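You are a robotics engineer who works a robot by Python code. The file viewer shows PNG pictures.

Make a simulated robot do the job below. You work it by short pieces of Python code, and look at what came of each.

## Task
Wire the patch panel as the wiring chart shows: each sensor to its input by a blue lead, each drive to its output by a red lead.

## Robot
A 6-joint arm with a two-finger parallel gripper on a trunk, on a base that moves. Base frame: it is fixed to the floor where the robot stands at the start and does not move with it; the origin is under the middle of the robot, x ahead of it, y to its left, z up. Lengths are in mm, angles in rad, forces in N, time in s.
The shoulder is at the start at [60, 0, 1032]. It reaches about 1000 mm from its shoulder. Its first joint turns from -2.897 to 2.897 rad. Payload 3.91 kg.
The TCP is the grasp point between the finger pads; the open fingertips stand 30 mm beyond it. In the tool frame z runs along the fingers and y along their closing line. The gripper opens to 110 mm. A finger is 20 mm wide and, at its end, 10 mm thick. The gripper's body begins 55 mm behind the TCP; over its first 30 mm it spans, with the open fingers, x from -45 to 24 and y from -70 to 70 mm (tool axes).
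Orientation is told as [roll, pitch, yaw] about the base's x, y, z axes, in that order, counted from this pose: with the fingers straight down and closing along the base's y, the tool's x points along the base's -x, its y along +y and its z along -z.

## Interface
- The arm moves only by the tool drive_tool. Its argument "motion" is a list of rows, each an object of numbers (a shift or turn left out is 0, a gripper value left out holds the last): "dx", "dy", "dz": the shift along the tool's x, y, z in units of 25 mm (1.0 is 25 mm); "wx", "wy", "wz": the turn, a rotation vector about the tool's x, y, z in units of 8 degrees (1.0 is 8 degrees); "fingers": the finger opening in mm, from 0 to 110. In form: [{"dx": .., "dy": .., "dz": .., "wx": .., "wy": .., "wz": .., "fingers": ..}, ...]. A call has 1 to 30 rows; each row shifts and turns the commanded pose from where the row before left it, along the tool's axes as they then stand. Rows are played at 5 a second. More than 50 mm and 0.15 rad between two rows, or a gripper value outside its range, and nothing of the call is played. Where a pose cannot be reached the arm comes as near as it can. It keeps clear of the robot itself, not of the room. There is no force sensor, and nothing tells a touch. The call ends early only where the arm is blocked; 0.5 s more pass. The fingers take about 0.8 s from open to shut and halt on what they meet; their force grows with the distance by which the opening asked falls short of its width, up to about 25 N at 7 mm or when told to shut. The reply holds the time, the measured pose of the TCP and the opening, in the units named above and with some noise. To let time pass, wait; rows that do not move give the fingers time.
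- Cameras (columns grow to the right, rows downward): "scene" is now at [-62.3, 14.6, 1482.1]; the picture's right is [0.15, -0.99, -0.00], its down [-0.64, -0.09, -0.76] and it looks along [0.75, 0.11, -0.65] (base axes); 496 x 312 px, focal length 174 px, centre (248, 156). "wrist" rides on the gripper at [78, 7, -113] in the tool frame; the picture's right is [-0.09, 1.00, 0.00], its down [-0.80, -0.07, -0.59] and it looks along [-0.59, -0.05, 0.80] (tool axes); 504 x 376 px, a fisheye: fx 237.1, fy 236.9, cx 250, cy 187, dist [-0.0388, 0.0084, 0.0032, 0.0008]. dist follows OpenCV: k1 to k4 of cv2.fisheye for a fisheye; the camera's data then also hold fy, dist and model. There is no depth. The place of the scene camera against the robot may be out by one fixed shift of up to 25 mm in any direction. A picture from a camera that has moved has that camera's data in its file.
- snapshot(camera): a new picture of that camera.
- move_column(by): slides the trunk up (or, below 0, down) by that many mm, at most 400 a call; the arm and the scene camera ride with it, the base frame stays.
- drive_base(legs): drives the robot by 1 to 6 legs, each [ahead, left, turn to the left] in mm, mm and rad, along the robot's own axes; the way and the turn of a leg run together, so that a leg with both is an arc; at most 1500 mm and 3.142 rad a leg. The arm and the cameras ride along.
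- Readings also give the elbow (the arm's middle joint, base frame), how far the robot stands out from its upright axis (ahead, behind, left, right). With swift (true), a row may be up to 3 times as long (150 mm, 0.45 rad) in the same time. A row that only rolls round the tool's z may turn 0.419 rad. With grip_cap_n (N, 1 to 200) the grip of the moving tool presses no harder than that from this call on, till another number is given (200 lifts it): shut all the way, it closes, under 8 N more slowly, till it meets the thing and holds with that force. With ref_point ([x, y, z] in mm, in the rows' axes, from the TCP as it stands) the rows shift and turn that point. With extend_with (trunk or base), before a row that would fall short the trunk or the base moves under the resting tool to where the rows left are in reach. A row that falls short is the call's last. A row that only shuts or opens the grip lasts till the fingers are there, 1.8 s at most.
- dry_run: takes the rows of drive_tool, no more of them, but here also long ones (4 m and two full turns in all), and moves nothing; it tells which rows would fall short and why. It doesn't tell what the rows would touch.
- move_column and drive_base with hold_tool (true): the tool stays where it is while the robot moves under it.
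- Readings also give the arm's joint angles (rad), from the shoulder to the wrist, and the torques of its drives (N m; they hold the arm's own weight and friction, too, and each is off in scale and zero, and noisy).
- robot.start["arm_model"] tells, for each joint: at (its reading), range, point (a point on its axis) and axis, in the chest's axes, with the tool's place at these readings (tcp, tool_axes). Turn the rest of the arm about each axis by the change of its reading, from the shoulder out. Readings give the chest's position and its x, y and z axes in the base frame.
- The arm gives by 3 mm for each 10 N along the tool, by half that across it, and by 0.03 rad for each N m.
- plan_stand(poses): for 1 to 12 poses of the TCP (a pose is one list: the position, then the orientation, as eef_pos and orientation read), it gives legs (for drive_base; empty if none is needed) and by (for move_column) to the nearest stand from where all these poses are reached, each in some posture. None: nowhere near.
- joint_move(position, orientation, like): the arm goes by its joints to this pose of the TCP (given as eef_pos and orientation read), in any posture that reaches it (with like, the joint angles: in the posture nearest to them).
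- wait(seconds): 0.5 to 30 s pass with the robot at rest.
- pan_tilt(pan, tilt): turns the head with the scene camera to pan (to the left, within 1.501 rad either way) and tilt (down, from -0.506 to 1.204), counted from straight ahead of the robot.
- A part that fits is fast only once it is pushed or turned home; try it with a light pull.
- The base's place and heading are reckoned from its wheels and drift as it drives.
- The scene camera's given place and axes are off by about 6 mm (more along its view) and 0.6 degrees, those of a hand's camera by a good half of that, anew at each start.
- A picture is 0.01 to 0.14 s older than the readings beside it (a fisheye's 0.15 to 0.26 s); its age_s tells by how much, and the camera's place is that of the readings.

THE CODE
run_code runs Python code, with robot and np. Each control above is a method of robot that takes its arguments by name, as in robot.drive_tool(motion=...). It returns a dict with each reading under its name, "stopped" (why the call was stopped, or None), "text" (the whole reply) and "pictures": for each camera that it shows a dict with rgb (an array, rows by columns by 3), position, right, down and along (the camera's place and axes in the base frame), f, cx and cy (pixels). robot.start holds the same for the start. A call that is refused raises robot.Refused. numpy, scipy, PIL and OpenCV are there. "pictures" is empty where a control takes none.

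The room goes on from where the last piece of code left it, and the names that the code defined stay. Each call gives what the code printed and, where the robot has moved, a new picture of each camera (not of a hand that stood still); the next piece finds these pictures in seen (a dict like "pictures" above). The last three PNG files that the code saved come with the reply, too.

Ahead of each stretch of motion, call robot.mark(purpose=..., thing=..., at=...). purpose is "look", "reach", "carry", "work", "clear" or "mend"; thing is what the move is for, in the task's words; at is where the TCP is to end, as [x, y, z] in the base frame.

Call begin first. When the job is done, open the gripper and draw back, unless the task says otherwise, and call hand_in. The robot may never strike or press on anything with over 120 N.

Request:
begin()

```text
The code runs in /workdir/runs/start0.
clock: 0.0
eef_pos: [372.9, -322.9, 1079.9]
orientation: [0.0, 0.001, -0.001]
finger_gap: 109.8
joint angles: [0.654, 0.393, 0.0, 1.504, 0.0, 1.244, -0.654]
joint torques: [0.47, -15.87, 0.26, -8.0, -0.98, 0.01, 0.01]
elbow: [154.3, -73.0, 1445.5]
trunk travel left (down, up): [-447.0, 93.0]
robot x, y, heading: [0.8, -0.7, 0.005]
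stands out: [466.0, 280.0, 280.0, 392.0]
chest position: [1.3, -0.4, 1031.9]
chest axes: [[1.0, 0.0, -0.0005], [0.0, 1.0, 0.0009], [0.0005, -0.0009, 1.0]]
head pan, tilt: [0.148, 0.707]
at 0 s; pictures: scene, wrist
```

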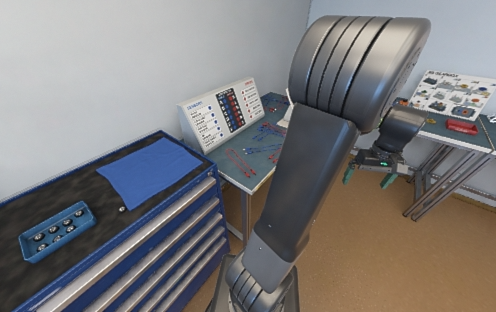

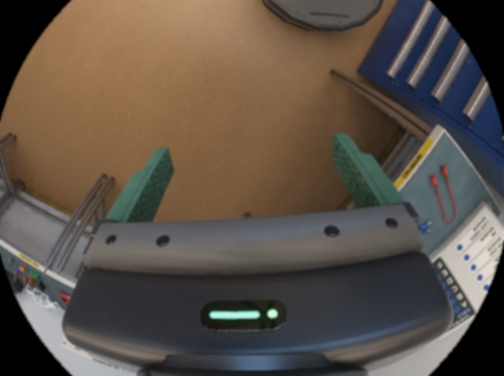

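```python
from PIL import Image
import cv2, json
print(robot.start.keys())
for k,v in robot.start.items():
    if k!='pictures': print(k, v)
P=robot.start['pictures']
for c in P:
    print(c,{k:v for k,v in P[c].items() if k!='rgb'})
def save(img,name,scale=3,box=None):
    im=Image.fromarray(img)
    if box: im=im.crop(box)
    im=im.resize((int(im.width*scale),int(im.height*scale)),Image.BICUBIC)
    im.save(name)
save(P['scene']['rgb'],'a.png',3)
save(P['scene']['rgb'],'b.png',8,(160,60,320,210))
save(P['wrist']['rgb'],'c.png',3)
```

```text
dict_keys(['stopped', 'text', 'clock', 'eef_pos', 'orientation', 'finger_gap', 'joint angles', 'joint torques', 'elbow', 'trunk travel left (down, up)', 'robot x, y, heading', 'stands out', 'chest position', 'chest axes', 'head pan, tilt', 'pictures', 'arm_model'])
stopped None
text clock: 0.0
eef_pos: [372.9, -322.9, 1079.9]
orientation: [0.0, 0.001, -0.001]
finger_gap: 109.8
joint angles: [0.654, 0.393, 0.0, 1.504, 0.0, 1.244, -0.654]
joint torques: [0.47, -15.87, 0.26, -8.0, -0.98, 0.01, 0.01]
elbow: [154.3, -73.0, 1445.5]
trunk travel left (down, up): [-447.0, 93.0]
robot x, y, heading: [0.8, -0.7, 0.005]
stands out: [466.0, 280.0, 280.0, 392.0]
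chest position: [1.3, -0.4, 1031.9]
chest axes: [[1.0, 0.0, -0.0005], [0.0, 1.0, 0.0009], [0.0005, -0.0009, 1.0]]
head pan, tilt: [0.148, 0.707]
clock 0.0
eef_pos [372.9, -322.9, 1079.9]
orientation [0.0, 0.001, -0.001]
finger_gap 109.8
joint angles [0.654, 0.393, 0.0, 1.504, 0.0, 1.244, -0.654]
joint torques [0.47, -15.87, 0.26, -8.0, -0.98, 0.01, 0.01]
elbow [154.3, -73.0, 1445.5]
trunk travel left (down, up) [-447.0, 93.0]
robot x, y, heading [0.8, -0.7, 0.005]
stands out [466.0, 280.0, 280.0, 392.0]
chest position [1.3, -0.4, 1031.9]
chest axes [[1.0, 0.0, -0.0005], [0.0, 1.0, 0.0009], [0.0005, -0.0009, 1.0]]
head pan, tilt [0.148, 0.707]
arm_model {'at': [0.65415, 0.39218, 0.0, 1.50447, 0.0, 1.24494, -0.65415], 'range': [[-2.86234, 2.86234], [-1.46608, 2.05949], [0.0, 0.0], [0.03491, 2.6529], [-2.86234, 2.86234], [-2.00713, 2.00713], [-3.00197, 3.00197]], 'point': [[59.6, 0.7, -179.9], [59.5, 0.9, 0.1], [98.5, -29.0, 119.4], [153.0, -70.6, 416.7], [227.0, -127.4, 332.6], [371.4, -320.2, 254.5], [371.5, -320.3, 184.5]], 'axis': [[0.0005, -0.0009, -1.0], [0.6085, 0.7935, -0.0004], [0.0, 0.0, 0.0], [0.6085, 0.7935, -0.0004], [0.7519, -0.5768, -0.3192], [0.6085, 0.7935, -0.0005], [0.0005, -0.0009, -1.0]], 'slides': [False, False, False, False, False, False, False], 'tcp': [371.5, -320.4, 49.5], 'tool_axes': [[-1.0, 0.0001, -0.0005], [0.0001, 1.0, -0.0009], [0.0005, -0.0009, -1.0]]}
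scene {'position': array([ -62.3,   14.6, 1482.1]), 'right': array([ 1.470e-01, -9.891e-01, -9.000e-04]), 'down': array([-0.643 , -0.0949, -0.76  ]), 'along': array([ 0.7517,  0.1124, -0.6499]), 'f': 173.9, 'cx': 248.0, 'cy': 156.0, 'age_s': 0.024}
wrist {'position': array([ 294.2, -315.5, 1192.7]), 'right': array([ 8.770e-02,  9.961e-01, -6.000e-04]), 'down': array([ 0.8011, -0.0701,  0.5944]), 'along': array([ 0.5921, -0.0526, -0.8042]), 'f': 237.1, 'cx': 250.0, 'cy': 187.0, 'fy': 236.9, 'dist': array([-0.0388,  0.0084,  0.0032,  0.0008]), 'model': 'fisheye', 'age_s': 0.225}
at 0 s; pictures: a.png, b.png, c.png
```

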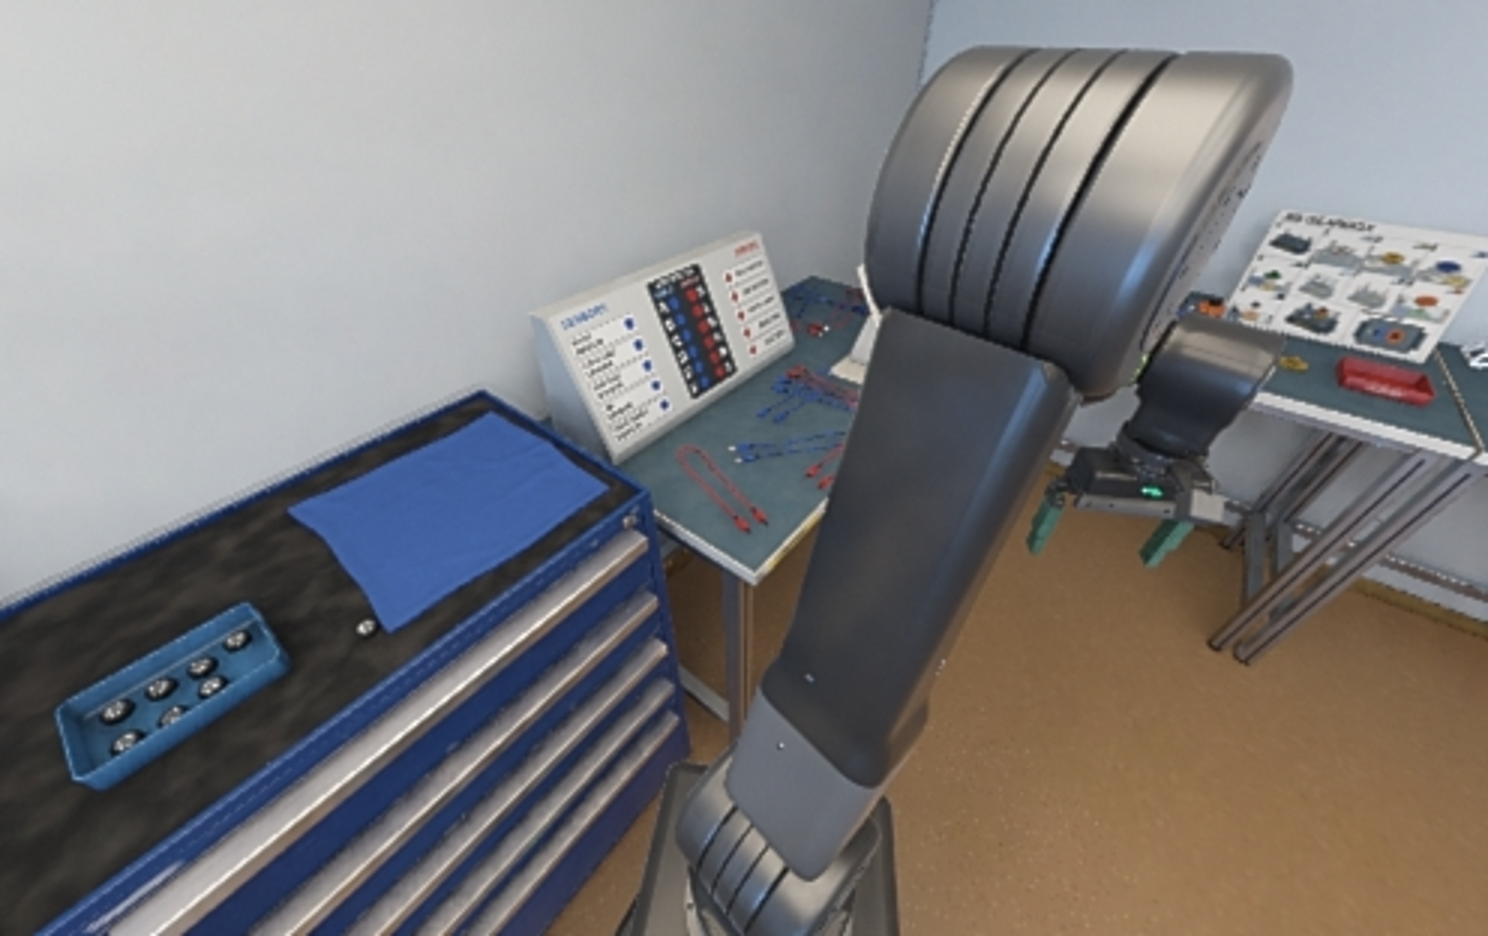

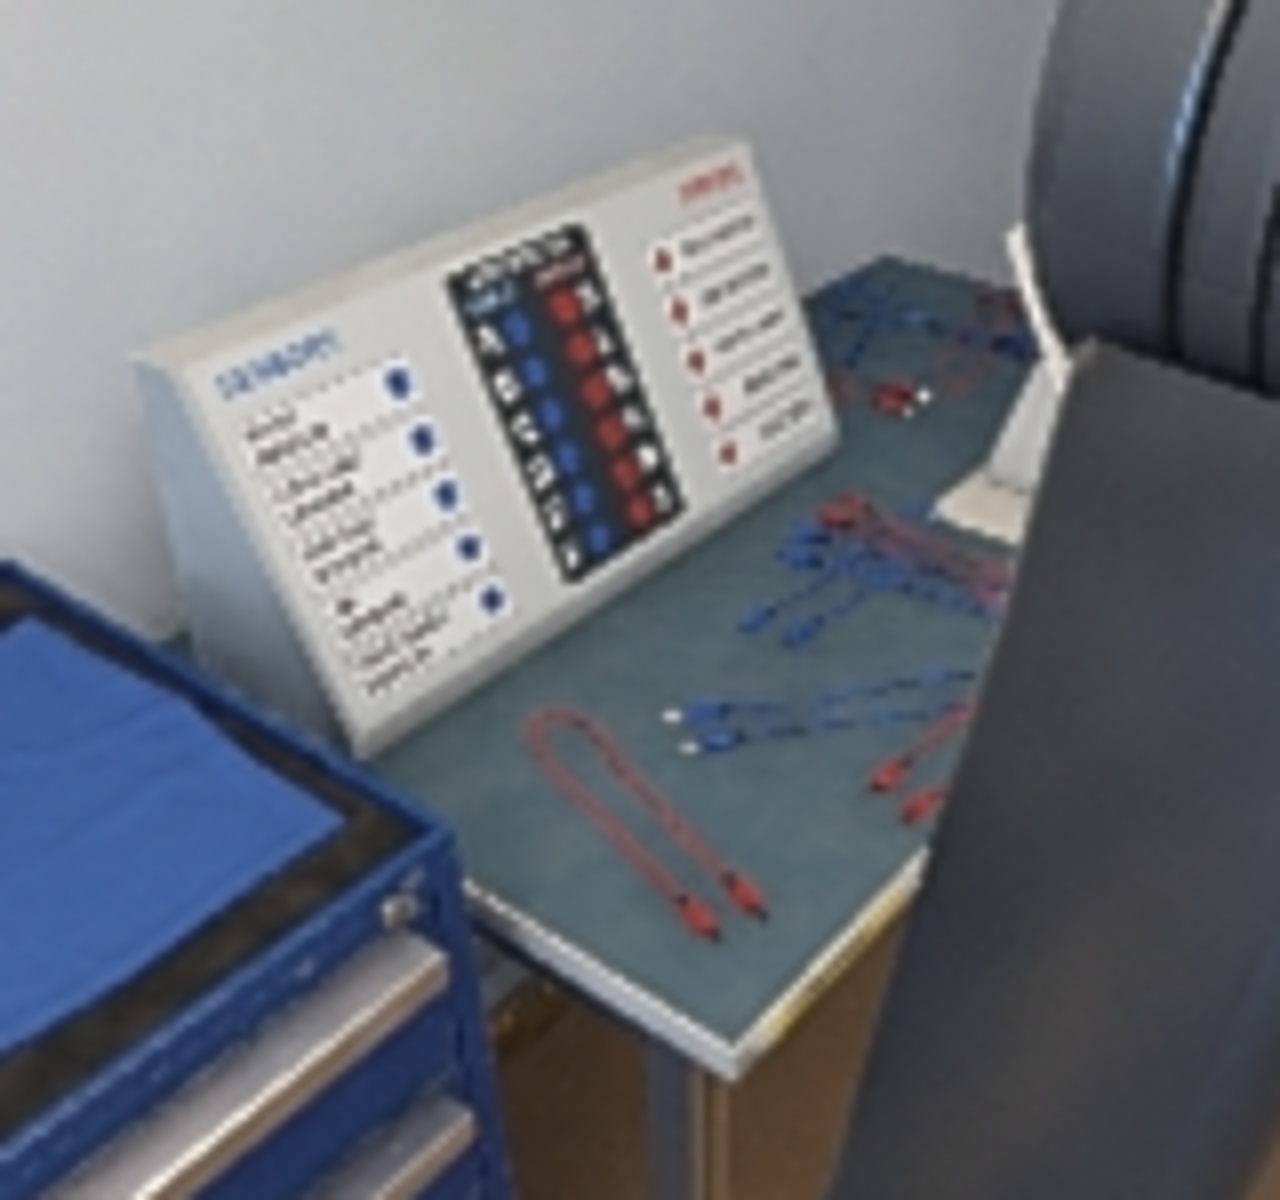

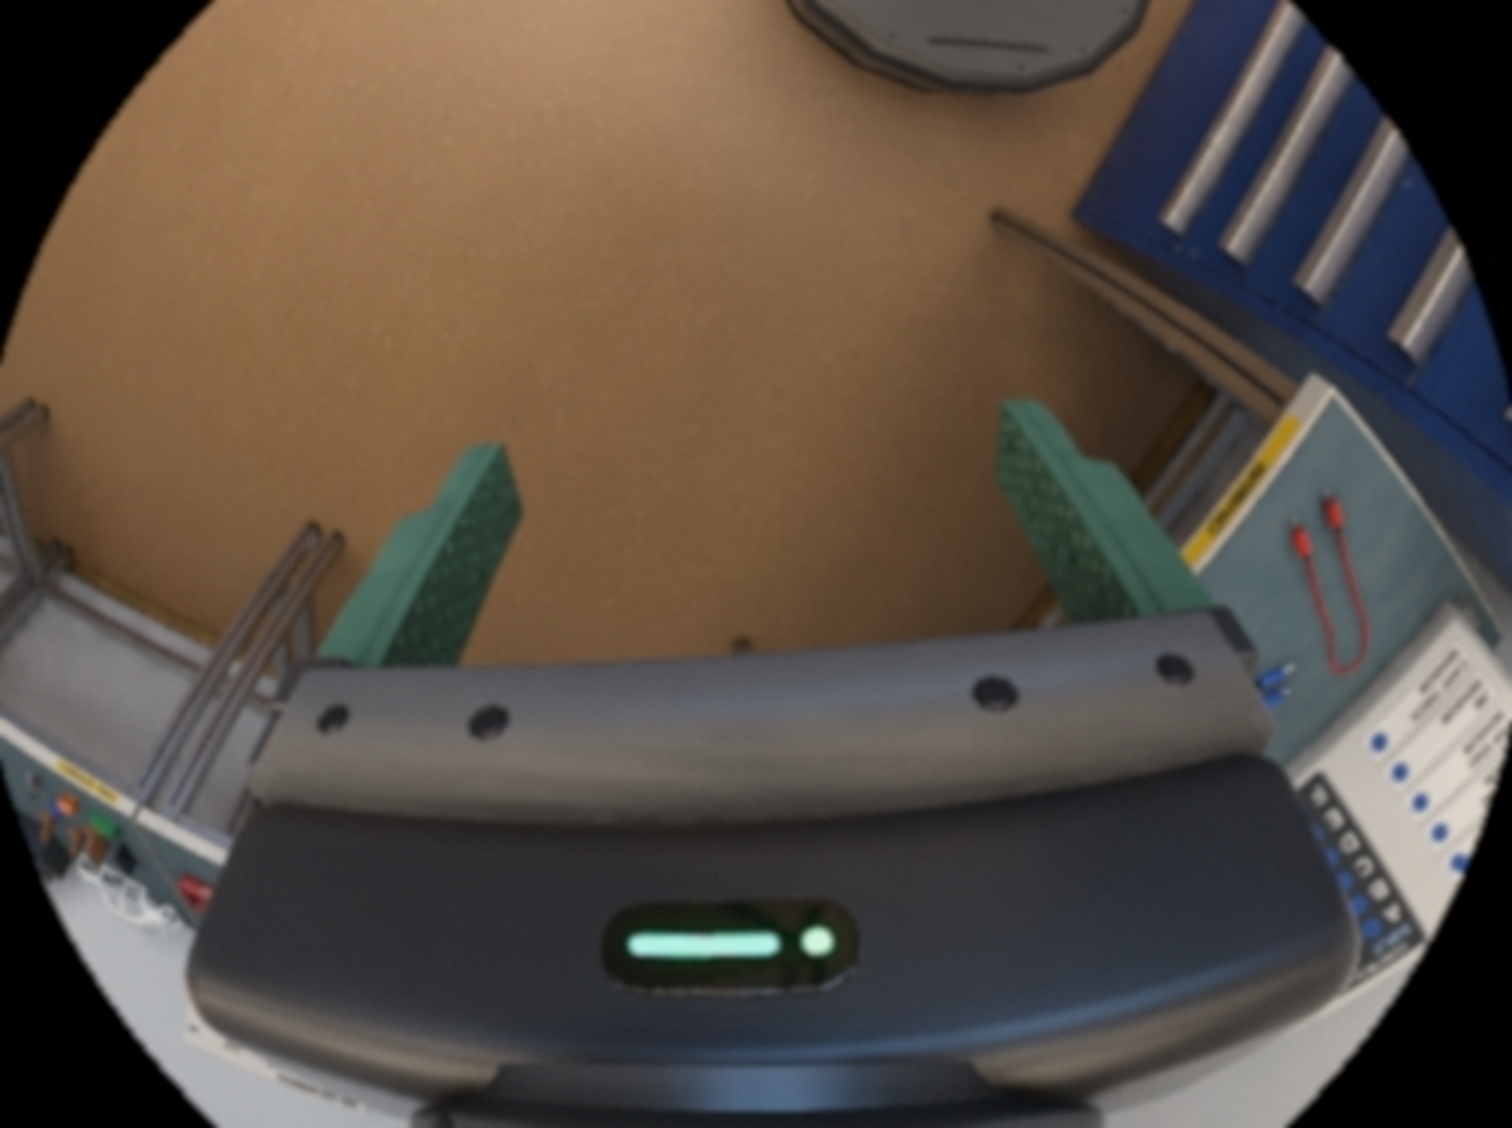

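```python
from scipy.spatial.transform import Rotation as Rot
np.set_printoptions(precision=2,suppress=True,linewidth=150)
def Rcam(p):
    R=np.array([p['right'],p['down'],p['along']],float).T
    u,s,vt=np.linalg.svd(R); return u@vt
def ray(p,u,v):
    if p.get('model')=='fisheye':
        x=(u-p['cx'])/p['f']; y=(v-p['cy'])/p['fy']
        td=np.hypot(x,y); k=p['dist']; t=td
        for _ in range(20):
            f=t*(1+k[0]*t**2+k[1]*t**4+k[2]*t**6+k[3]*t**8)-td
            df=1+3*k[0]*t**2+5*k[1]*t**4+7*k[2]*t**6+9*k[3]*t**8
            t-=f/df
        s=np.sin(t)/td if td>1e-9 else 1
        d=np.array([x*s,y*s,np.cos(t)])
    else:
        d=np.array([(u-p['cx'])/p['f'],(v-p['cy'])/p['f'],1.]); d/=np.linalg.norm(d)
    return np.array(p['position'],float),Rcam(p)@d
def proj(p,X):
    X=np.asarray(X,float)
    q=(X-np.array(p['position']))@Rcam(p)
    if p.get('model')=='fisheye':
        r=np.hypot(q[...,0],q[...,1]); t=np.arctan2(r,q[...,2]); k=p['dist']
        td=t*(1+k[0]*t**2+k[1]*t**4+k[2]*t**6+k[3]*t**8)
        s=td/np.maximum(r,1e-9)
        return np.stack([p['cx']+p['f']*q[...,0]*s,p['cy']+p['fy']*q[...,1]*s],-1)
    return np.stack([p['cx']+p['f']*q[...,0]/q[...,2],p['cy']+p['f']*q[...,1]/q[...,2]],-1)
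def tri(obs):
    A=np.zeros((3,3));b=np.zeros(3);rs=[]
    for p,u,v in obs:
        o,d=ray(p,u,v);M=np.eye(3)-np.outer(d,d);A+=M;b+=M@o;rs.append((o,M))
    X=np.linalg.solve(A,b)
    return X,[float(np.linalg.norm(M@(X-o))) for o,M in rs]
def onz(p,u,v,z):
    o,d=ray(p,u,v); return o+d*(z-o[2])/d[2]
def onplane(p,u,v,p0,n):
    o,d=ray(p,u,v); return o+d*((p0-o)@n)/(d@n)
S0=P['scene'];W0=P['wrist']
def s3(u,v): return ((u+.5)/3-.5,(v+.5)/3-.5)
def s8(u,v): return (160+(u+.5)/8-.5,60+(v+.5)/8-.5)
print('corner',tri([(S0,*s8(736,1052)),(W0,*s3(1333,388))]))
print('plug1',tri([(S0,*s8(697,915)),(W0,*s3(1333,513))]))
print('plug2',tri([(S0,*s8(742,893)),(W0,*s3(1300,540))]))
print('sock5',tri([(S0,*s8(491,599)),(W0,*s3(1379,742))]))
print('sock1',tri([(S0,*s8(398,382)),(W0,*s3(1459,862))]))
print('leg',onz(W0,*s3(997,215),0))
print('cab',onz(W0,*s3(1075,215),0))
print('far leg',onz(W0,*s3(742,642),0))
print('other table legs',onz(W0,*s3(313,525),0),onz(W0,*s3(40,405),0),onz(S0,*s3(1215,650),0))
for z in [820,850]:
  for n,uv in dict(corner=(736,1052),edge=(925,850),left=(465,880),pl=(360,760),pr=(838,445),far=(885,258),chart=(935,515)).items():
    print(z,n,onz(S0,*s8(*uv),z))
```

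```text
corner (array([439.55,  73.39, 839.08]), [1.184885851309171, 1.1848858513092209])
plug1 (array([540.25, 111.57, 844.16]), [2.368342146035302, 2.3683421460356042])
plug2 (array([566.53,  86.24, 840.9 ]), [2.158346738484433, 2.158346738484591])
sock5 (array([801.54, 309.9 , 895.52]), [5.78417542979015, 5.784175429789946])
sock1 (array([ 832.87,  368.79, 1055.06]), [7.474732800004813, 7.474732800004654])
leg [476.15  88.36   0.  ]
cab [467.84 238.55  -0.  ]
far leg [1397.3  -433.98    0.  ]
other table legs [  975.74 -1404.38     0.  ] [  455.63 -2323.55     0.  ] [ 1009.16 -1300.97     0.  ]
820 corner [452.95  74.74 820.  ]
820 edge [643.2  -30.93 820.  ]
820 left [568.85 273.61 820.  ]
820 pl [678.87 385.27 820.  ]
820 pr [1224.1    73.32  820.  ]
820 far [1743.4    52.53  820.  ]
820 chart [1098.78  -26.83  820.  ]
850 corner [429.61  72.02 850.  ]
850 edge [611.24 -28.86 850.  ]
850 left [540.25 261.87 850.  ]
850 pl [645.29 368.47 850.  ]
850 pr [1165.82   70.66  850.  ]
850 far [1661.59   50.81  850.  ]
850 chart [1046.17  -24.95  850.  ]
at 0 s; pictures: none, as the robot has not moved
```

```python
zt=838
a=onz(W0,*s3(1333,388),zt); b=onz(W0,*s3(1200,572),zt); print(a,b,np.degrees(np.arctan2(*(b-a)[1::-1])))
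a=onz(S0,*s8(736,1050),zt); b=onz(S0,*s8(925,848),zt); print(a,b,np.degrees(np.arctan2(*(b-a)[1::-1])))
a=onz(S0,*s8(360,762),zt); b=onz(S0,*s8(838,450),zt); print(a,b,np.degrees(np.arctan2(*(b-a)[1::-1])))
a=onz(W0,*s3(997,215),0); b=onz(W0,*s3(742,642),0);print(np.degrees(np.arctan2(*(b-a)[1::-1])))
th=np.radians(60.5); nn=np.array([np.cos(th),np.sin(th)]); ss=np.array([nn[1],-nn[0]]); C=np.array([440,73.])
for n,uv in dict(red1=(720,905),blue1=(705,728),red2=(905,790),blue2=(780,625),blue3=(800,545),red3=(840,512),red4=(895,397),red5=(840,390),blue4=(915,318),blue5=(1015,340),chart=(935,515),pl=(360,762),pr=(838,450),far=(885,258)).items():
    X=onz(S0,*s8(*uv),zt+5)[:2]-C; print(n,round(X@ss),round(X@nn))
tgt=C+400*ss-360*nn; print(tgt)
d=tgt-np.array([0.8,-0.7]); h0=0.005; dth=th-h0
d=np.array([[np.cos(h0),np.sin(h0)],[-np.sin(h0),np.cos(h0)]])@d
V=lambda t:np.array([[np.sin(t),-(1-np.cos(t))],[1-np.cos(t),np.sin(t)]])/t
leg=np.linalg.solve(V(dth),d); print(leg,dth)
for f in np.linspace(.1,1,10):
    p=V(dth*f)@(leg*f); R2=np.array([[np.cos(dth*f),-np.sin(dth*f)],[np.sin(dth*f),np.cos(dth*f)]]); t=p+R2@np.array([373,-323])
    print(round((p-C)@ss),round((p-C)@nn),'tcp',round((t-C)@ss),round((t-C)@nn),t)
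```

```text
[441.18  75.69 838.  ] [593.54  -8.2  838.  ] -28.839445219506707
[440.37  73.3  838.  ] [625.97 -29.63 838.  ] -29.011209520153212
[656.58 374.44 838.  ] [1178.79   70.94  838.  ] -30.16517122657086
-29.55518877741289
red1 82 75
blue1 218 194
red2 249 41
blue2 360 228
blue3 470 285
red3 539 289
red4 768 375
red5 747 429
blue4 954 465
blue5 970 346
chart 587 219
pl 37 364
pr 636 357
far 1091 592
[ 610.87 -437.3 ]
[ 319.86 -717.83] 1.0509241974565695
-281 -324 tcp 210 -370 [ 440.52 -352.06]
-212 -360 tcp 282 -354 [ 510.72 -373.88]
-139 -388 tcp 351 -331 [ 582.81 -388.22]
-63 -409 tcp 418 -301 [ 656.02 -394.91]
15 -422 tcp 482 -264 [ 729.52 -393.89]
93 -427 tcp 541 -220 [ 802.51 -385.16]
171 -423 tcp 595 -171 [ 874.18 -368.83]
249 -411 tcp 644 -116 [ 943.74 -345.06]
325 -391 tcp 687 -56 [1010.43 -314.13]
399 -364 tcp 723 8 [1073.5  -276.38]
at 0 s; pictures: none, as the robot has not moved
```

```python
robot.mark(purpose="reach",thing="patch panel and leads",at=[1075,-276,1080])
r=robot.drive_base(legs=[[320,-718,1.056]])
print(r['text'])
```

```text
clock: 4.5
eef_pos: [1081.4, -292.8, 1080.4]
orientation: [0.001, 0.001, 1.032]
finger_gap: 109.8
joint angles: [0.654, 0.393, 0.0, 1.504, 0.0, 1.246, -0.654]
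joint torques: [0.77, -15.32, 0.21, -8.81, -0.99, -0.02, -0.01]
elbow: [759.1, -350.8, 1450.5]
trunk travel left (down, up): [-447.0, 93.0]
robot x, y, heading: [614.1, -445.0, 1.034]
stands out: [466.0, 280.0, 280.0, 392.0]
chest position: [615.2, -448.3, 1031.8]
chest axes: [[0.5115, 0.8593, -0.0005], [-0.8593, 0.5115, 0.0009], [0.0011, 0.0, 1.0]]
head pan, tilt: [0.148, 0.707]
cut short: leg 1
at 4 s; pictures: scene, wrist
```

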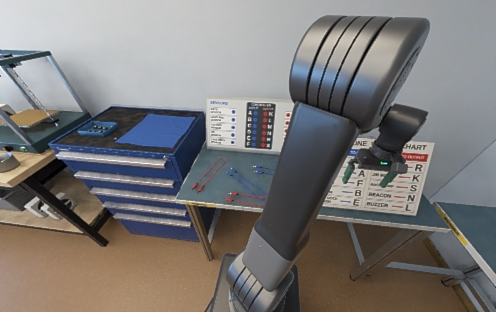

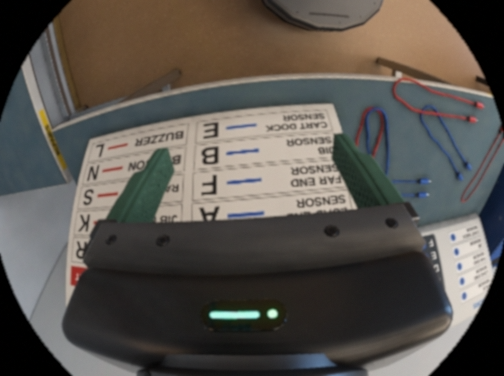

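```python
print(r['stopped'], r.keys())
S1=seen['scene'];W1=seen['wrist']
save(S1['rgb'],'a.png',3)
save(S1['rgb'],'b.png',6,(170,80,460,250))
save(W1['rgb'][::-1,::-1].copy(),'c.png',3)
```

```text
None dict_keys(['stopped', 'text', 'clock', 'eef_pos', 'orientation', 'finger_gap', 'joint angles', 'joint torques', 'elbow', 'trunk travel left (down, up)', 'robot x, y, heading', 'stands out', 'chest position', 'chest axes', 'head pan, tilt', 'cut short', 'pictures'])
at 4 s; pictures: a.png, b.png, c.png
```

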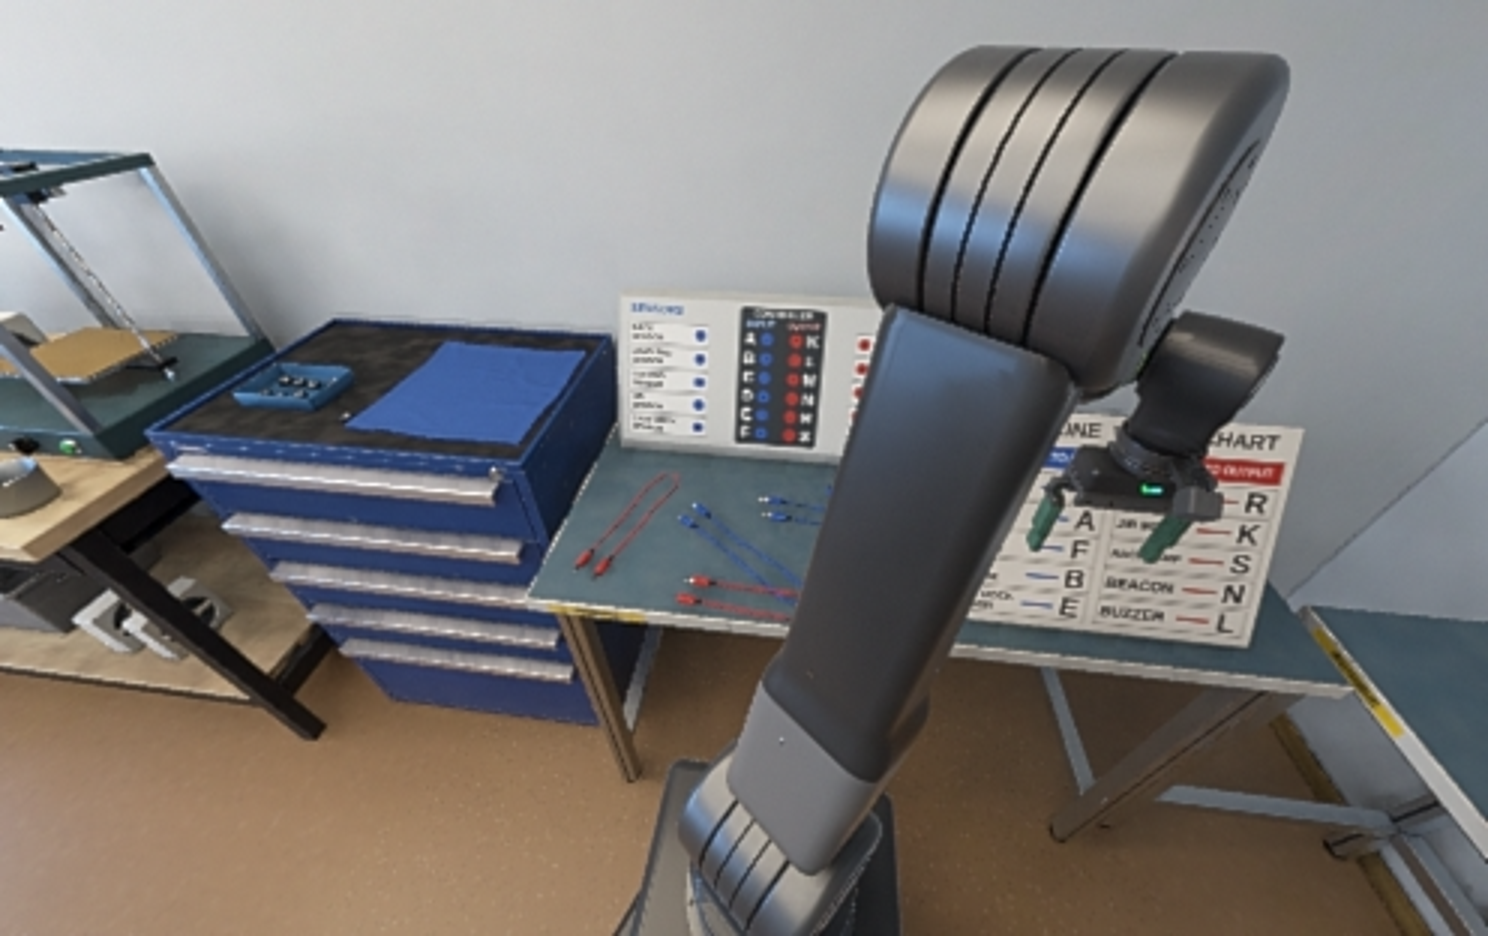

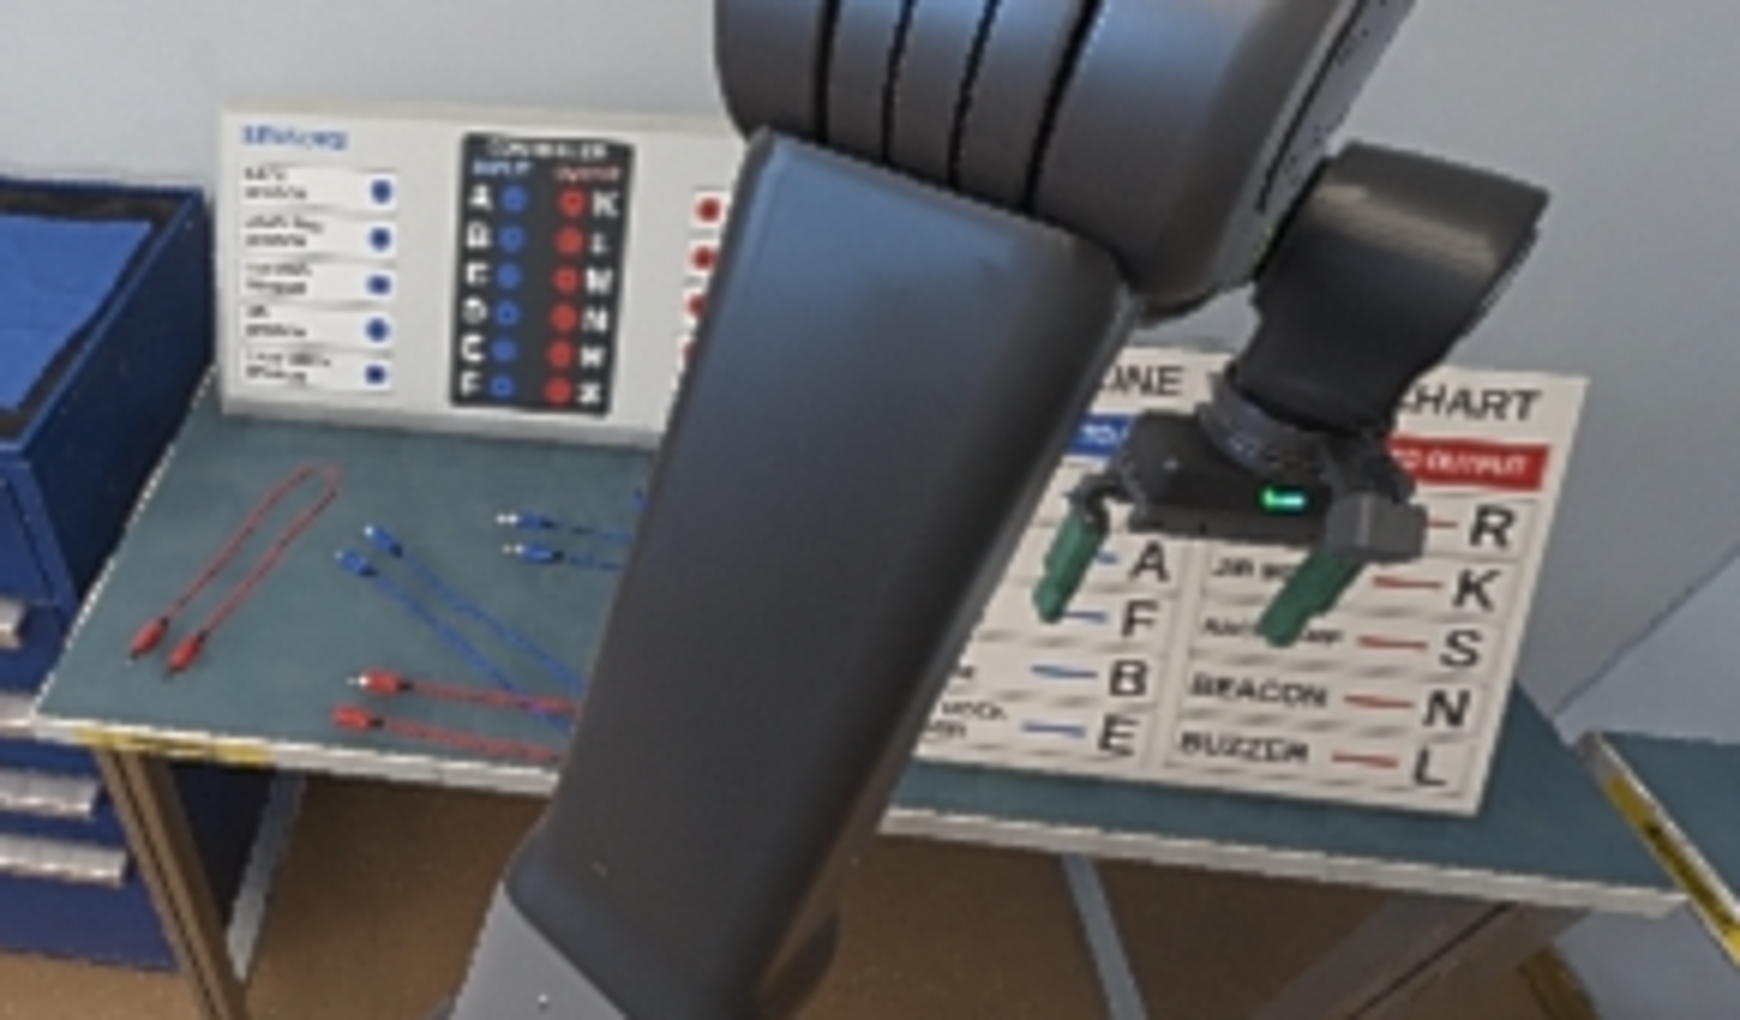

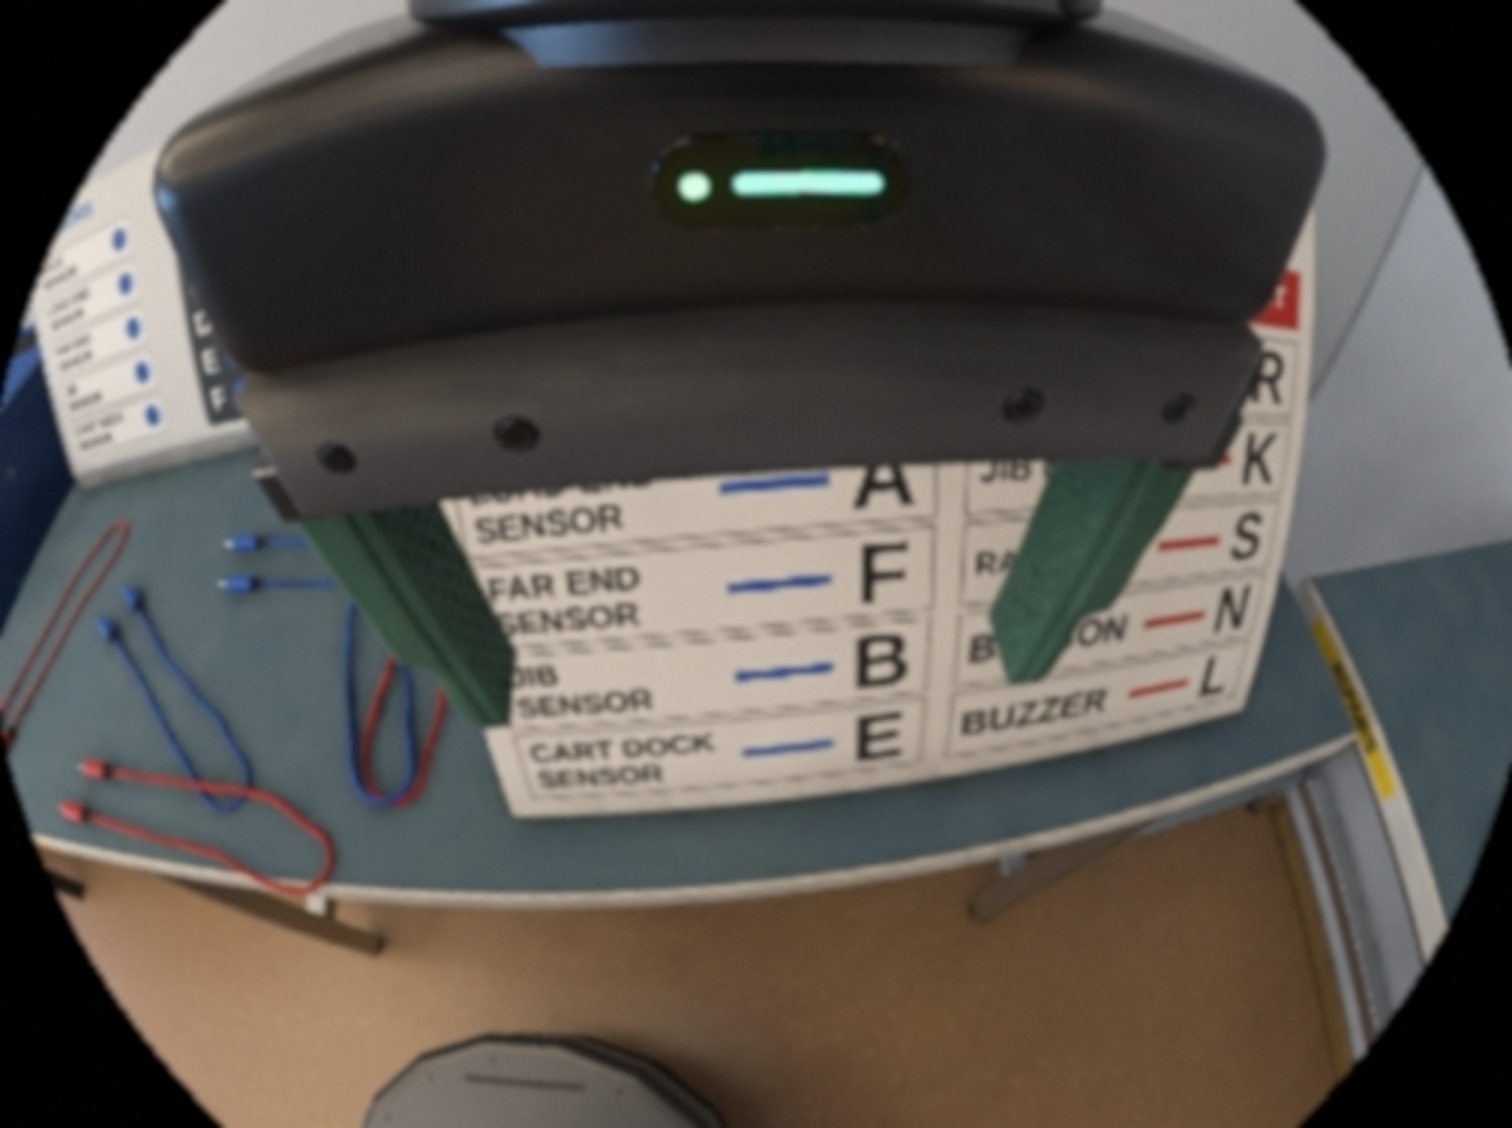

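```python
def crop_uv(box,scale): return lambda u,v:(box[0]+(u+.5)/scale-.5, box[1]+(v+.5)/scale-.5)
s6=crop_uv((170,80),6)
def wf(u,v,scale=3): # flipped wrist picture
    return (503-((u+.5)/scale-.5),375-((v+.5)/scale-.5))
print('chart BR',tri([(S1,*s6(1475,815)),(W1,*wf(1240,712))]))
print('table FR',tri([(S1,*s6(1685,895)),(W1,*wf(1357,737))]))
print('E',tri([(S1,*s6(1117,735)),(W1,*wf(876,737))]))
print('A',tri([(S1,*s6(1150,562)),(W1,*wf(883,480))]))
print('L',tri([(S1,*s6(1428,768)),(W1,*wf(1210,677))]))
print('R',tri([(S1,*s6(1492,527)),(W1,*wf(1268,378))]))
for i,(a,b) in enumerate([((381,190),(119,240)),((380,238),(125,284)),((378,284),(133,328)),((377,329),(142,372)),((376,374),(152,416))]):
    print('sens',i,tri([(S1,*s6(*a)),(W1,*wf(*b))]))
for n,a,b in [('r2a',(380,683),(95,769)),('r2b',(352,718),(72,811)),('b1a',(380,537),(132,598)),('b1b',(352,561),(107,628)),('b2a',(533,520),(243,543)),('b2b',(538,553),(238,584)),('panelBL',(222,412),(82,490))]:
    print(n,tri([(S1,*s6(*a)),(W1,*wf(*b))]))
print('corner',onz(S1,*s6(35,712),838), onz(S1,*s6(1685,895),838))
print('chart BL',onz(W1,*wf(517,817),838),onz(W1,*wf(1240,712),838))
```

```text
chart BR (array([1332.08, -408.88,  862.3 ]), [12.782304993428124, 12.782304993428363])
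table FR (array([1383.97, -490.47,  871.9 ]), [12.430044197689211, 12.430044197689686])
E (array([1169.29, -268.49,  840.86]), [6.626831196646805, 6.626831196646923])
A (array([1235.63, -188.94,  924.25]), [0.5519926380583544, 0.551992638058202])
L (array([1320.3 , -377.56,  877.55]), [12.665054971191392, 12.665054971191145])
R (array([1188.38, -338.69, 1116.72]), [3.3221215732495715, 3.3221215732496967])
sens 0 (array([ 832.84,  357.57, 1054.55]), [7.075283599970896, 7.0752835999711206])
sens 1 (array([ 823.64,  341.04, 1015.69]), [6.808317465919062, 6.808317465918829])
sens 2 (array([814.29, 327.44, 975.85]), [6.2196404049365865, 6.219640404936685])
sens 3 (array([805.21, 311.76, 936.62]), [5.386046197870093, 5.386046197870189])
sens 4 (array([795.82, 294.91, 897.27]), [4.771761102434795, 4.771761102434778])
r2a (array([689.86, -22.12, 851.61]), [1.3387063730670514, 1.3387063730669266])
r2b (array([660.71, -46.63, 855.35]), [1.3040170623736265, 1.3040170623735592])
b1a (array([740.19, 128.37, 846.55]), [1.058778405618331, 1.0587784056184482])
b1b (array([709.31, 109.91, 848.43]), [2.181546848363191, 2.181546848363169])
b2a (array([870.32,  95.87, 850.78]), [2.9630471276292805, 2.96304712762937])
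b2b (array([858.52,  60.36, 847.4 ]), [2.601310925129493, 2.601310925129378])
panelBL (array([651.59, 352.22, 849.95]), [2.6488342192572403, 2.6488342192572016])
corner [447.52  58.42 838.  ] [1408.15 -487.56  838.  ]
chart BL [ 986.56 -203.25  838.  ] [1370.41 -420.82  838.  ]
at 4 s; pictures: none, as the robot has not moved
```

```python
import pickle, time
R0=np.diag([-1.,1,-1])
def rpy2R(o): return Rot.from_euler('xyz',o).as_matrix()@R0
def R2rpy(R): return Rot.from_matrix(R@R0).as_euler('xyz')
# table frame (s to the right, n into the table, z up)
thT=np.radians(60.4); RT=np.array([[np.sin(thT),np.cos(thT),0],[-np.cos(thT),np.sin(thT),0],[0,0,1]]); OT=np.array([447.,60.,0])
def T2B(p): return np.asarray(p,float)@RT.T+OT
def B2T(p): return (np.asarray(p,float)-OT)@RT
def picT(p):
    q=dict(p); q['position']=B2T(p['position'])
    for k in('right','down','along'): q[k]=np.asarray(p[k])@RT
    return q
def poseT(r): return B2T(r['eef_pos']), RT.T@rpy2R(r['orientation'])
AM=robot.start['arm_model']
JI=[0,1,3,4,5,6]
def fk_chest(q,full=False):
    R=np.eye(3);t=np.zeros(3);pts=[];axs=[]
    for i in range(7):
        a=np.array(AM['axis'][i]);p=np.array(AM['point'][i])
        pts.append(R@p+t);axs.append(R@a)
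        if i==2: continue
        Ri=Rot.from_rotvec(a/np.linalg.norm(a)*(q[i]-AM['at'][i])).as_matrix()
        t=R@(p-Ri@p)+t;R=R@Ri
    P_=R@np.array(AM['tcp'])+t; Rt=R@np.array(AM['tool_axes']).T
    return (P_,Rt,np.array(pts),np.array(axs)) if full else (P_,Rt)
def chestT(r): return B2T(r['chest position']), RT.T@np.array(r['chest axes']).T
def fkT(q,ch):
    P_,Rt,pts,axs=fk_chest(q,True); return ch[1]@P_+ch[0],ch[1]@Rt,pts@ch[1].T+ch[0],axs@ch[1].T
QL=np.array(AM['range'])
def ikT(p,R,q0,ch,it=40):
    q=np.array(q0,float)
    for _ in range(it):
        P_,Rt,pts,axs=fkT(q,ch)
        e=np.r_[(p-P_)/300,Rot.from_matrix(R@Rt.T).as_rotvec()]
        if np.linalg.norm(e)<2e-4: break
        J=np.array([np.r_[np.cross(axs[i],P_-pts[i])/300,axs[i]] for i in JI]).T
        dq=J.T@np.linalg.solve(J@J.T+1e-4*np.eye(6),e)
        m=np.abs(dq).max()
        if m>0.3:dq*=0.3/m
        q[JI]+=dq
        q=np.clip(q,QL[:,0],QL[:,1])
    return q,np.linalg.norm(e)
last=r
ch=chestT(last); print(ch)
print(fkT(last['joint angles'],ch)[:3], poseT(last))
def toolR(az,lean):
    # fingers lean from straight down toward azimuth az (deg, from +s toward +n); camera on the trailing side
    a=np.radians(az);l=np.radians(lean);d=np.array([np.cos(a),np.sin(a),0]);up=np.array([0,0,1.])
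    z=-np.cos(l)*up+np.sin(l)*d; x=-np.cos(l)*d-np.sin(l)*up
    return np.array([x,np.cross(z,x),z]).T
print(toolR(90,0))
S1T=picT(S1);W1T=picT(W1)
for n,uv in dict(cBR=(1475,815),tFR=(1685,895),tFL=(35,712),pBL=(222,412),p2=(655,448)).items(): print(n,onz(S1T,*s6(*uv),840))
print(onz(W1T,*wf(517,817),840),onz(W1T,*wf(1240,712),840))
for n in [150,200,250]:
    print(onplane(S1T,*s6(1588,378),np.array([0,n,0.]),np.array([0,1.,0])), onplane(picT(S0),*s8(1018,230),np.array([0,n,0.]),np.array([0,1.,0])))
```

```text
(array([ 397.32, -358.88, 1031.8 ]), array([[ 0.02, -1.  ,  0.  ],
       [ 1.  ,  0.02,  0.  ],
       [-0.  ,  0.  ,  1.  ]]))
(array([ 725.2 ,    6.11, 1080.62]), array([[-0.02, -1.  , -0.  ],
       [-1.  ,  0.02, -0.  ],
       [ 0.  ,  0.  , -1.  ]]), array([[ 397.66, -299.38,  851.87],
       [ 397.63, -299.38, 1031.87],
       [ 428.48, -260.85, 1151.08],
       [ 471.61, -206.84, 1448.26],
       [ 529.79, -134.07, 1364.04],
       [ 725.37,    6.35, 1285.62],
       [ 725.35,    6.34, 1215.62]])) (array([ 725.87,    6.6 , 1080.4 ]), array([[-0.02, -1.  , -0.  ],
       [-1.  ,  0.02, -0.  ],
       [ 0.  ,  0.  , -1.  ]]))
[[-0. -1.  0.]
 [-1.  0.  0.]
 [-0.  0. -1.]]
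cBR [1005.18   41.08  840.  ]
tFR [1103.93   -2.65  840.  ]
tFL [  2.41  -2.43 840.  ]
pBL [ 29.18 363.11 840.  ]
p2 [457.99 361.   840.  ]
[599.84  37.   840.  ] [1038.58   37.43  840.  ]
[ 963.71  150.   1121.89] [ 498.14  150.   1134.04]
[1014.75  200.   1090.36] [ 602.27  200.   1094.58]
[1065.78  250.   1058.84] [ 706.4   250.   1055.12]
at 4 s; pictures: none, as the robot has not moved
```

```python
from scipy.interpolate import PchipInterpolator, CubicSpline
LOG=[]   # (tag, picture in table frame, tcp pos, tcp R, gap)
def plan(wps,p0=None,Ra=None,vmax=42,wmax=0.135,blend=25,ease=2.0,nmin=1):
    """wps: list of (pos,R,fingers or None). Rounded polyline, eased. Returns list of (p,R,f)."""
    if p0 is None: p0,Ra=CMD
    ps=[np.array(p0,float)]+[np.array(w[0],float) for w in wps]; Rs=[Ra]+[w[1] for w in wps]
    fs=[None]+[w[2] if len(w)>2 else None for w in wps]
    vs=[w[3] if len(w)>3 else vmax for w in wps]
    L=[max(np.linalg.norm(ps[i+1]-ps[i])/vs[i],Rot.from_matrix(Rs[i].T@Rs[i+1]).magnitude()/wmax,1e-3) for i in range(len(wps))]
    U=np.r_[0,np.cumsum(L)]
    def lin(u):
        i=min(max(np.searchsorted(U,u,side='right')-1,0),len(L)-1); f=np.clip((u-U[i])/L[i],0,1)
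        return ps[i]+f*(ps[i+1]-ps[i]), Rs[i]@Rot.from_rotvec(f*Rot.from_matrix(Rs[i].T@Rs[i+1]).as_rotvec()).as_matrix(), i
    # moving average over 'ease' rows gives eased ends and rounded corners
    n=max(int(np.ceil(U[-1]+ease-1e-6)),nmin); out=[]
    sc=U[-1]/max(n-ease,1e-6)
    for k in range(1,n+1):
        us=np.clip((k-np.linspace(0,ease,9))*sc,0,U[-1]); X=[lin(u) for u in us]
        p=np.mean([x[0] for x in X],0); R=Rot.from_matrix([x[1] for x in X]).mean().as_matrix()
        out.append((p,R,fs[X[4][2]+1]))
    return out
def torows(path,p0=None,Ra=None):
    if p0 is None: p0,Ra=CMD
    rows=[]
    for p,R,f in path:
        d=Ra.T@(p-p0)/25; w=np.degrees(Rot.from_matrix(Ra.T@R).as_rotvec())/8
        row=dict(dx=d[0],dy=d[1],dz=d[2],wx=w[0],wy=w[1],wz=w[2]); row={k:float(round(v,5)) for k,v in row.items()}
        if f is not None: row['fingers']=float(f)
        rows.append(row);p0,Ra=p,R
    return rows
def check(path,q=None,chh=None,verbose=True):
    q=np.array(last['joint angles'] if q is None else q);chh=chh or chestT(last);qs=[];worst=0
    for p,R,f in path:
        q,e=ikT(p,R,q,chh);qs.append(q);worst=max(worst,e)
    qs=np.array(qs)
    if verbose:
        print('rows',len(path),'ik err',round(worst,4),'max dq',np.abs(np.diff(qs,axis=0)).max(0) if len(qs)>1 else 0,'\n qmin',qs.min(0),'\n qmax',qs.max(0),'\n qend',qs[-1])
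    return qs,worst
def play(path,**kw):
    global last,CMD
    rows=torows(path)
    for i in range(0,len(rows),30):
        last=robot.drive_tool(motion=rows[i:i+30],**kw)
        extra={k:v for k,v in last.items() if k not in KEYS}
        if last['stopped'] or extra:
            print('STOPPED',last['stopped'],extra); CMD=poseT(last); return False
    CMD=(path[-1][0],path[-1][1])
    p,R=poseT(last)
    print('t',last['clock'],'at',p,'err',p-CMD[0],'rot err deg',np.degrees(Rot.from_matrix(R@CMD[1].T).as_rotvec()),'gap',last['finger_gap'],'q',last['joint angles'])
    return True
KEYS=set(robot.start.keys())
def snap(tag,cam='wrist',n=3):
    ims=[];ps=[];Rs=[];cp=[];cR=[]
    for i in range(n):
        r=robot.snapshot(camera=cam); p=picT(r['pictures'][cam]); ims.append(p['rgb'].astype(np.float32)); cp.append(p['position']); cR.append(Rcam(p))
        if 'eef_pos' in r:
            a,b=poseT(r);ps.append(a);Rs.append(b)
    p['rgb']=np.clip(np.mean(ims,0)+.5,0,255).astype(np.uint8); p['frgb']=np.mean(ims,0)
    p['position']=np.mean(cp,0); Rm=Rot.from_matrix(cR).mean().as_matrix(); p['right'],p['down'],p['along']=Rm.T
    if ps: p['tcp']=np.mean(ps,0);p['Rt']=Rot.from_matrix(Rs).mean().as_matrix();p['gap']=r.get('finger_gap'); p['sd']=np.std(ps,0)
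    p['tag']=tag;p['cam']=cam;p['cmd']=CMD
    LOG.append(p);return p
def mark(purpose,thing,pT): robot.mark(purpose=purpose,thing=thing,at=[float(round(x,1)) for x in T2B(pT)])
CMD=poseT(last)
tp=np.array([430,50,1080.]);tR=toolR(100,32)
path=plan([(tp,tR,40)])
check(path)
print(robot.dry_run(motion=torows(path))['text'])
```

```text
rows 10 ik err 0.0001 max dq [0.12 0.07 0.   0.08 0.05 0.1  0.1 ] 
 qmin [-0.08 -0.03  0.    1.53  0.01  0.57 -0.65] 
 qmax [ 0.64  0.38  0.    2.04  0.2   1.23 -0.2 ] 
 qend [-0.08 -0.03  0.    2.04  0.12  0.57 -0.2 ]
every row is in reach
at 4 s; pictures: scene, wrist
```

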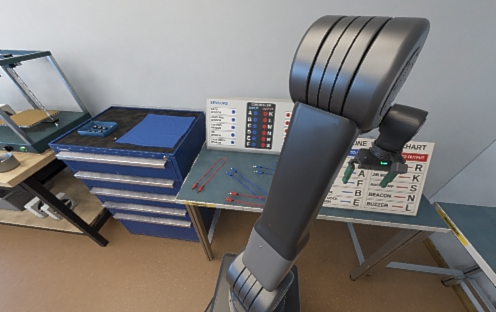

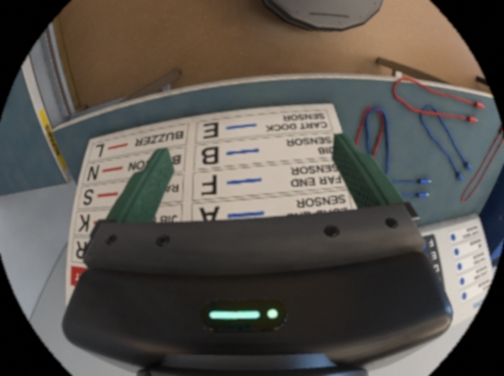

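```python
w=snap('start',n=3); sc=snap('start','scene',n=4); print(w.get('tcp'),w.get('sd'))
mark('reach','blue lead',tp)
play(plan([(tp,tR,None)]))
w=snap('v1',n=4); sc=snap('v1','scene',n=6)
def showw(p,name='c.png',scale=3,box=None):
    save(p['rgb'][::-1,::-1].copy(),name,scale,box)
showw(w); save(sc['rgb'],'b.png',6,(170,80,460,250))
```

```text
None None
STOPPED None {"joints allow a turn about the tool's z of": [3.142, -2.793]}
at 7 s; pictures: scene, wrist, c.png, b.png
```

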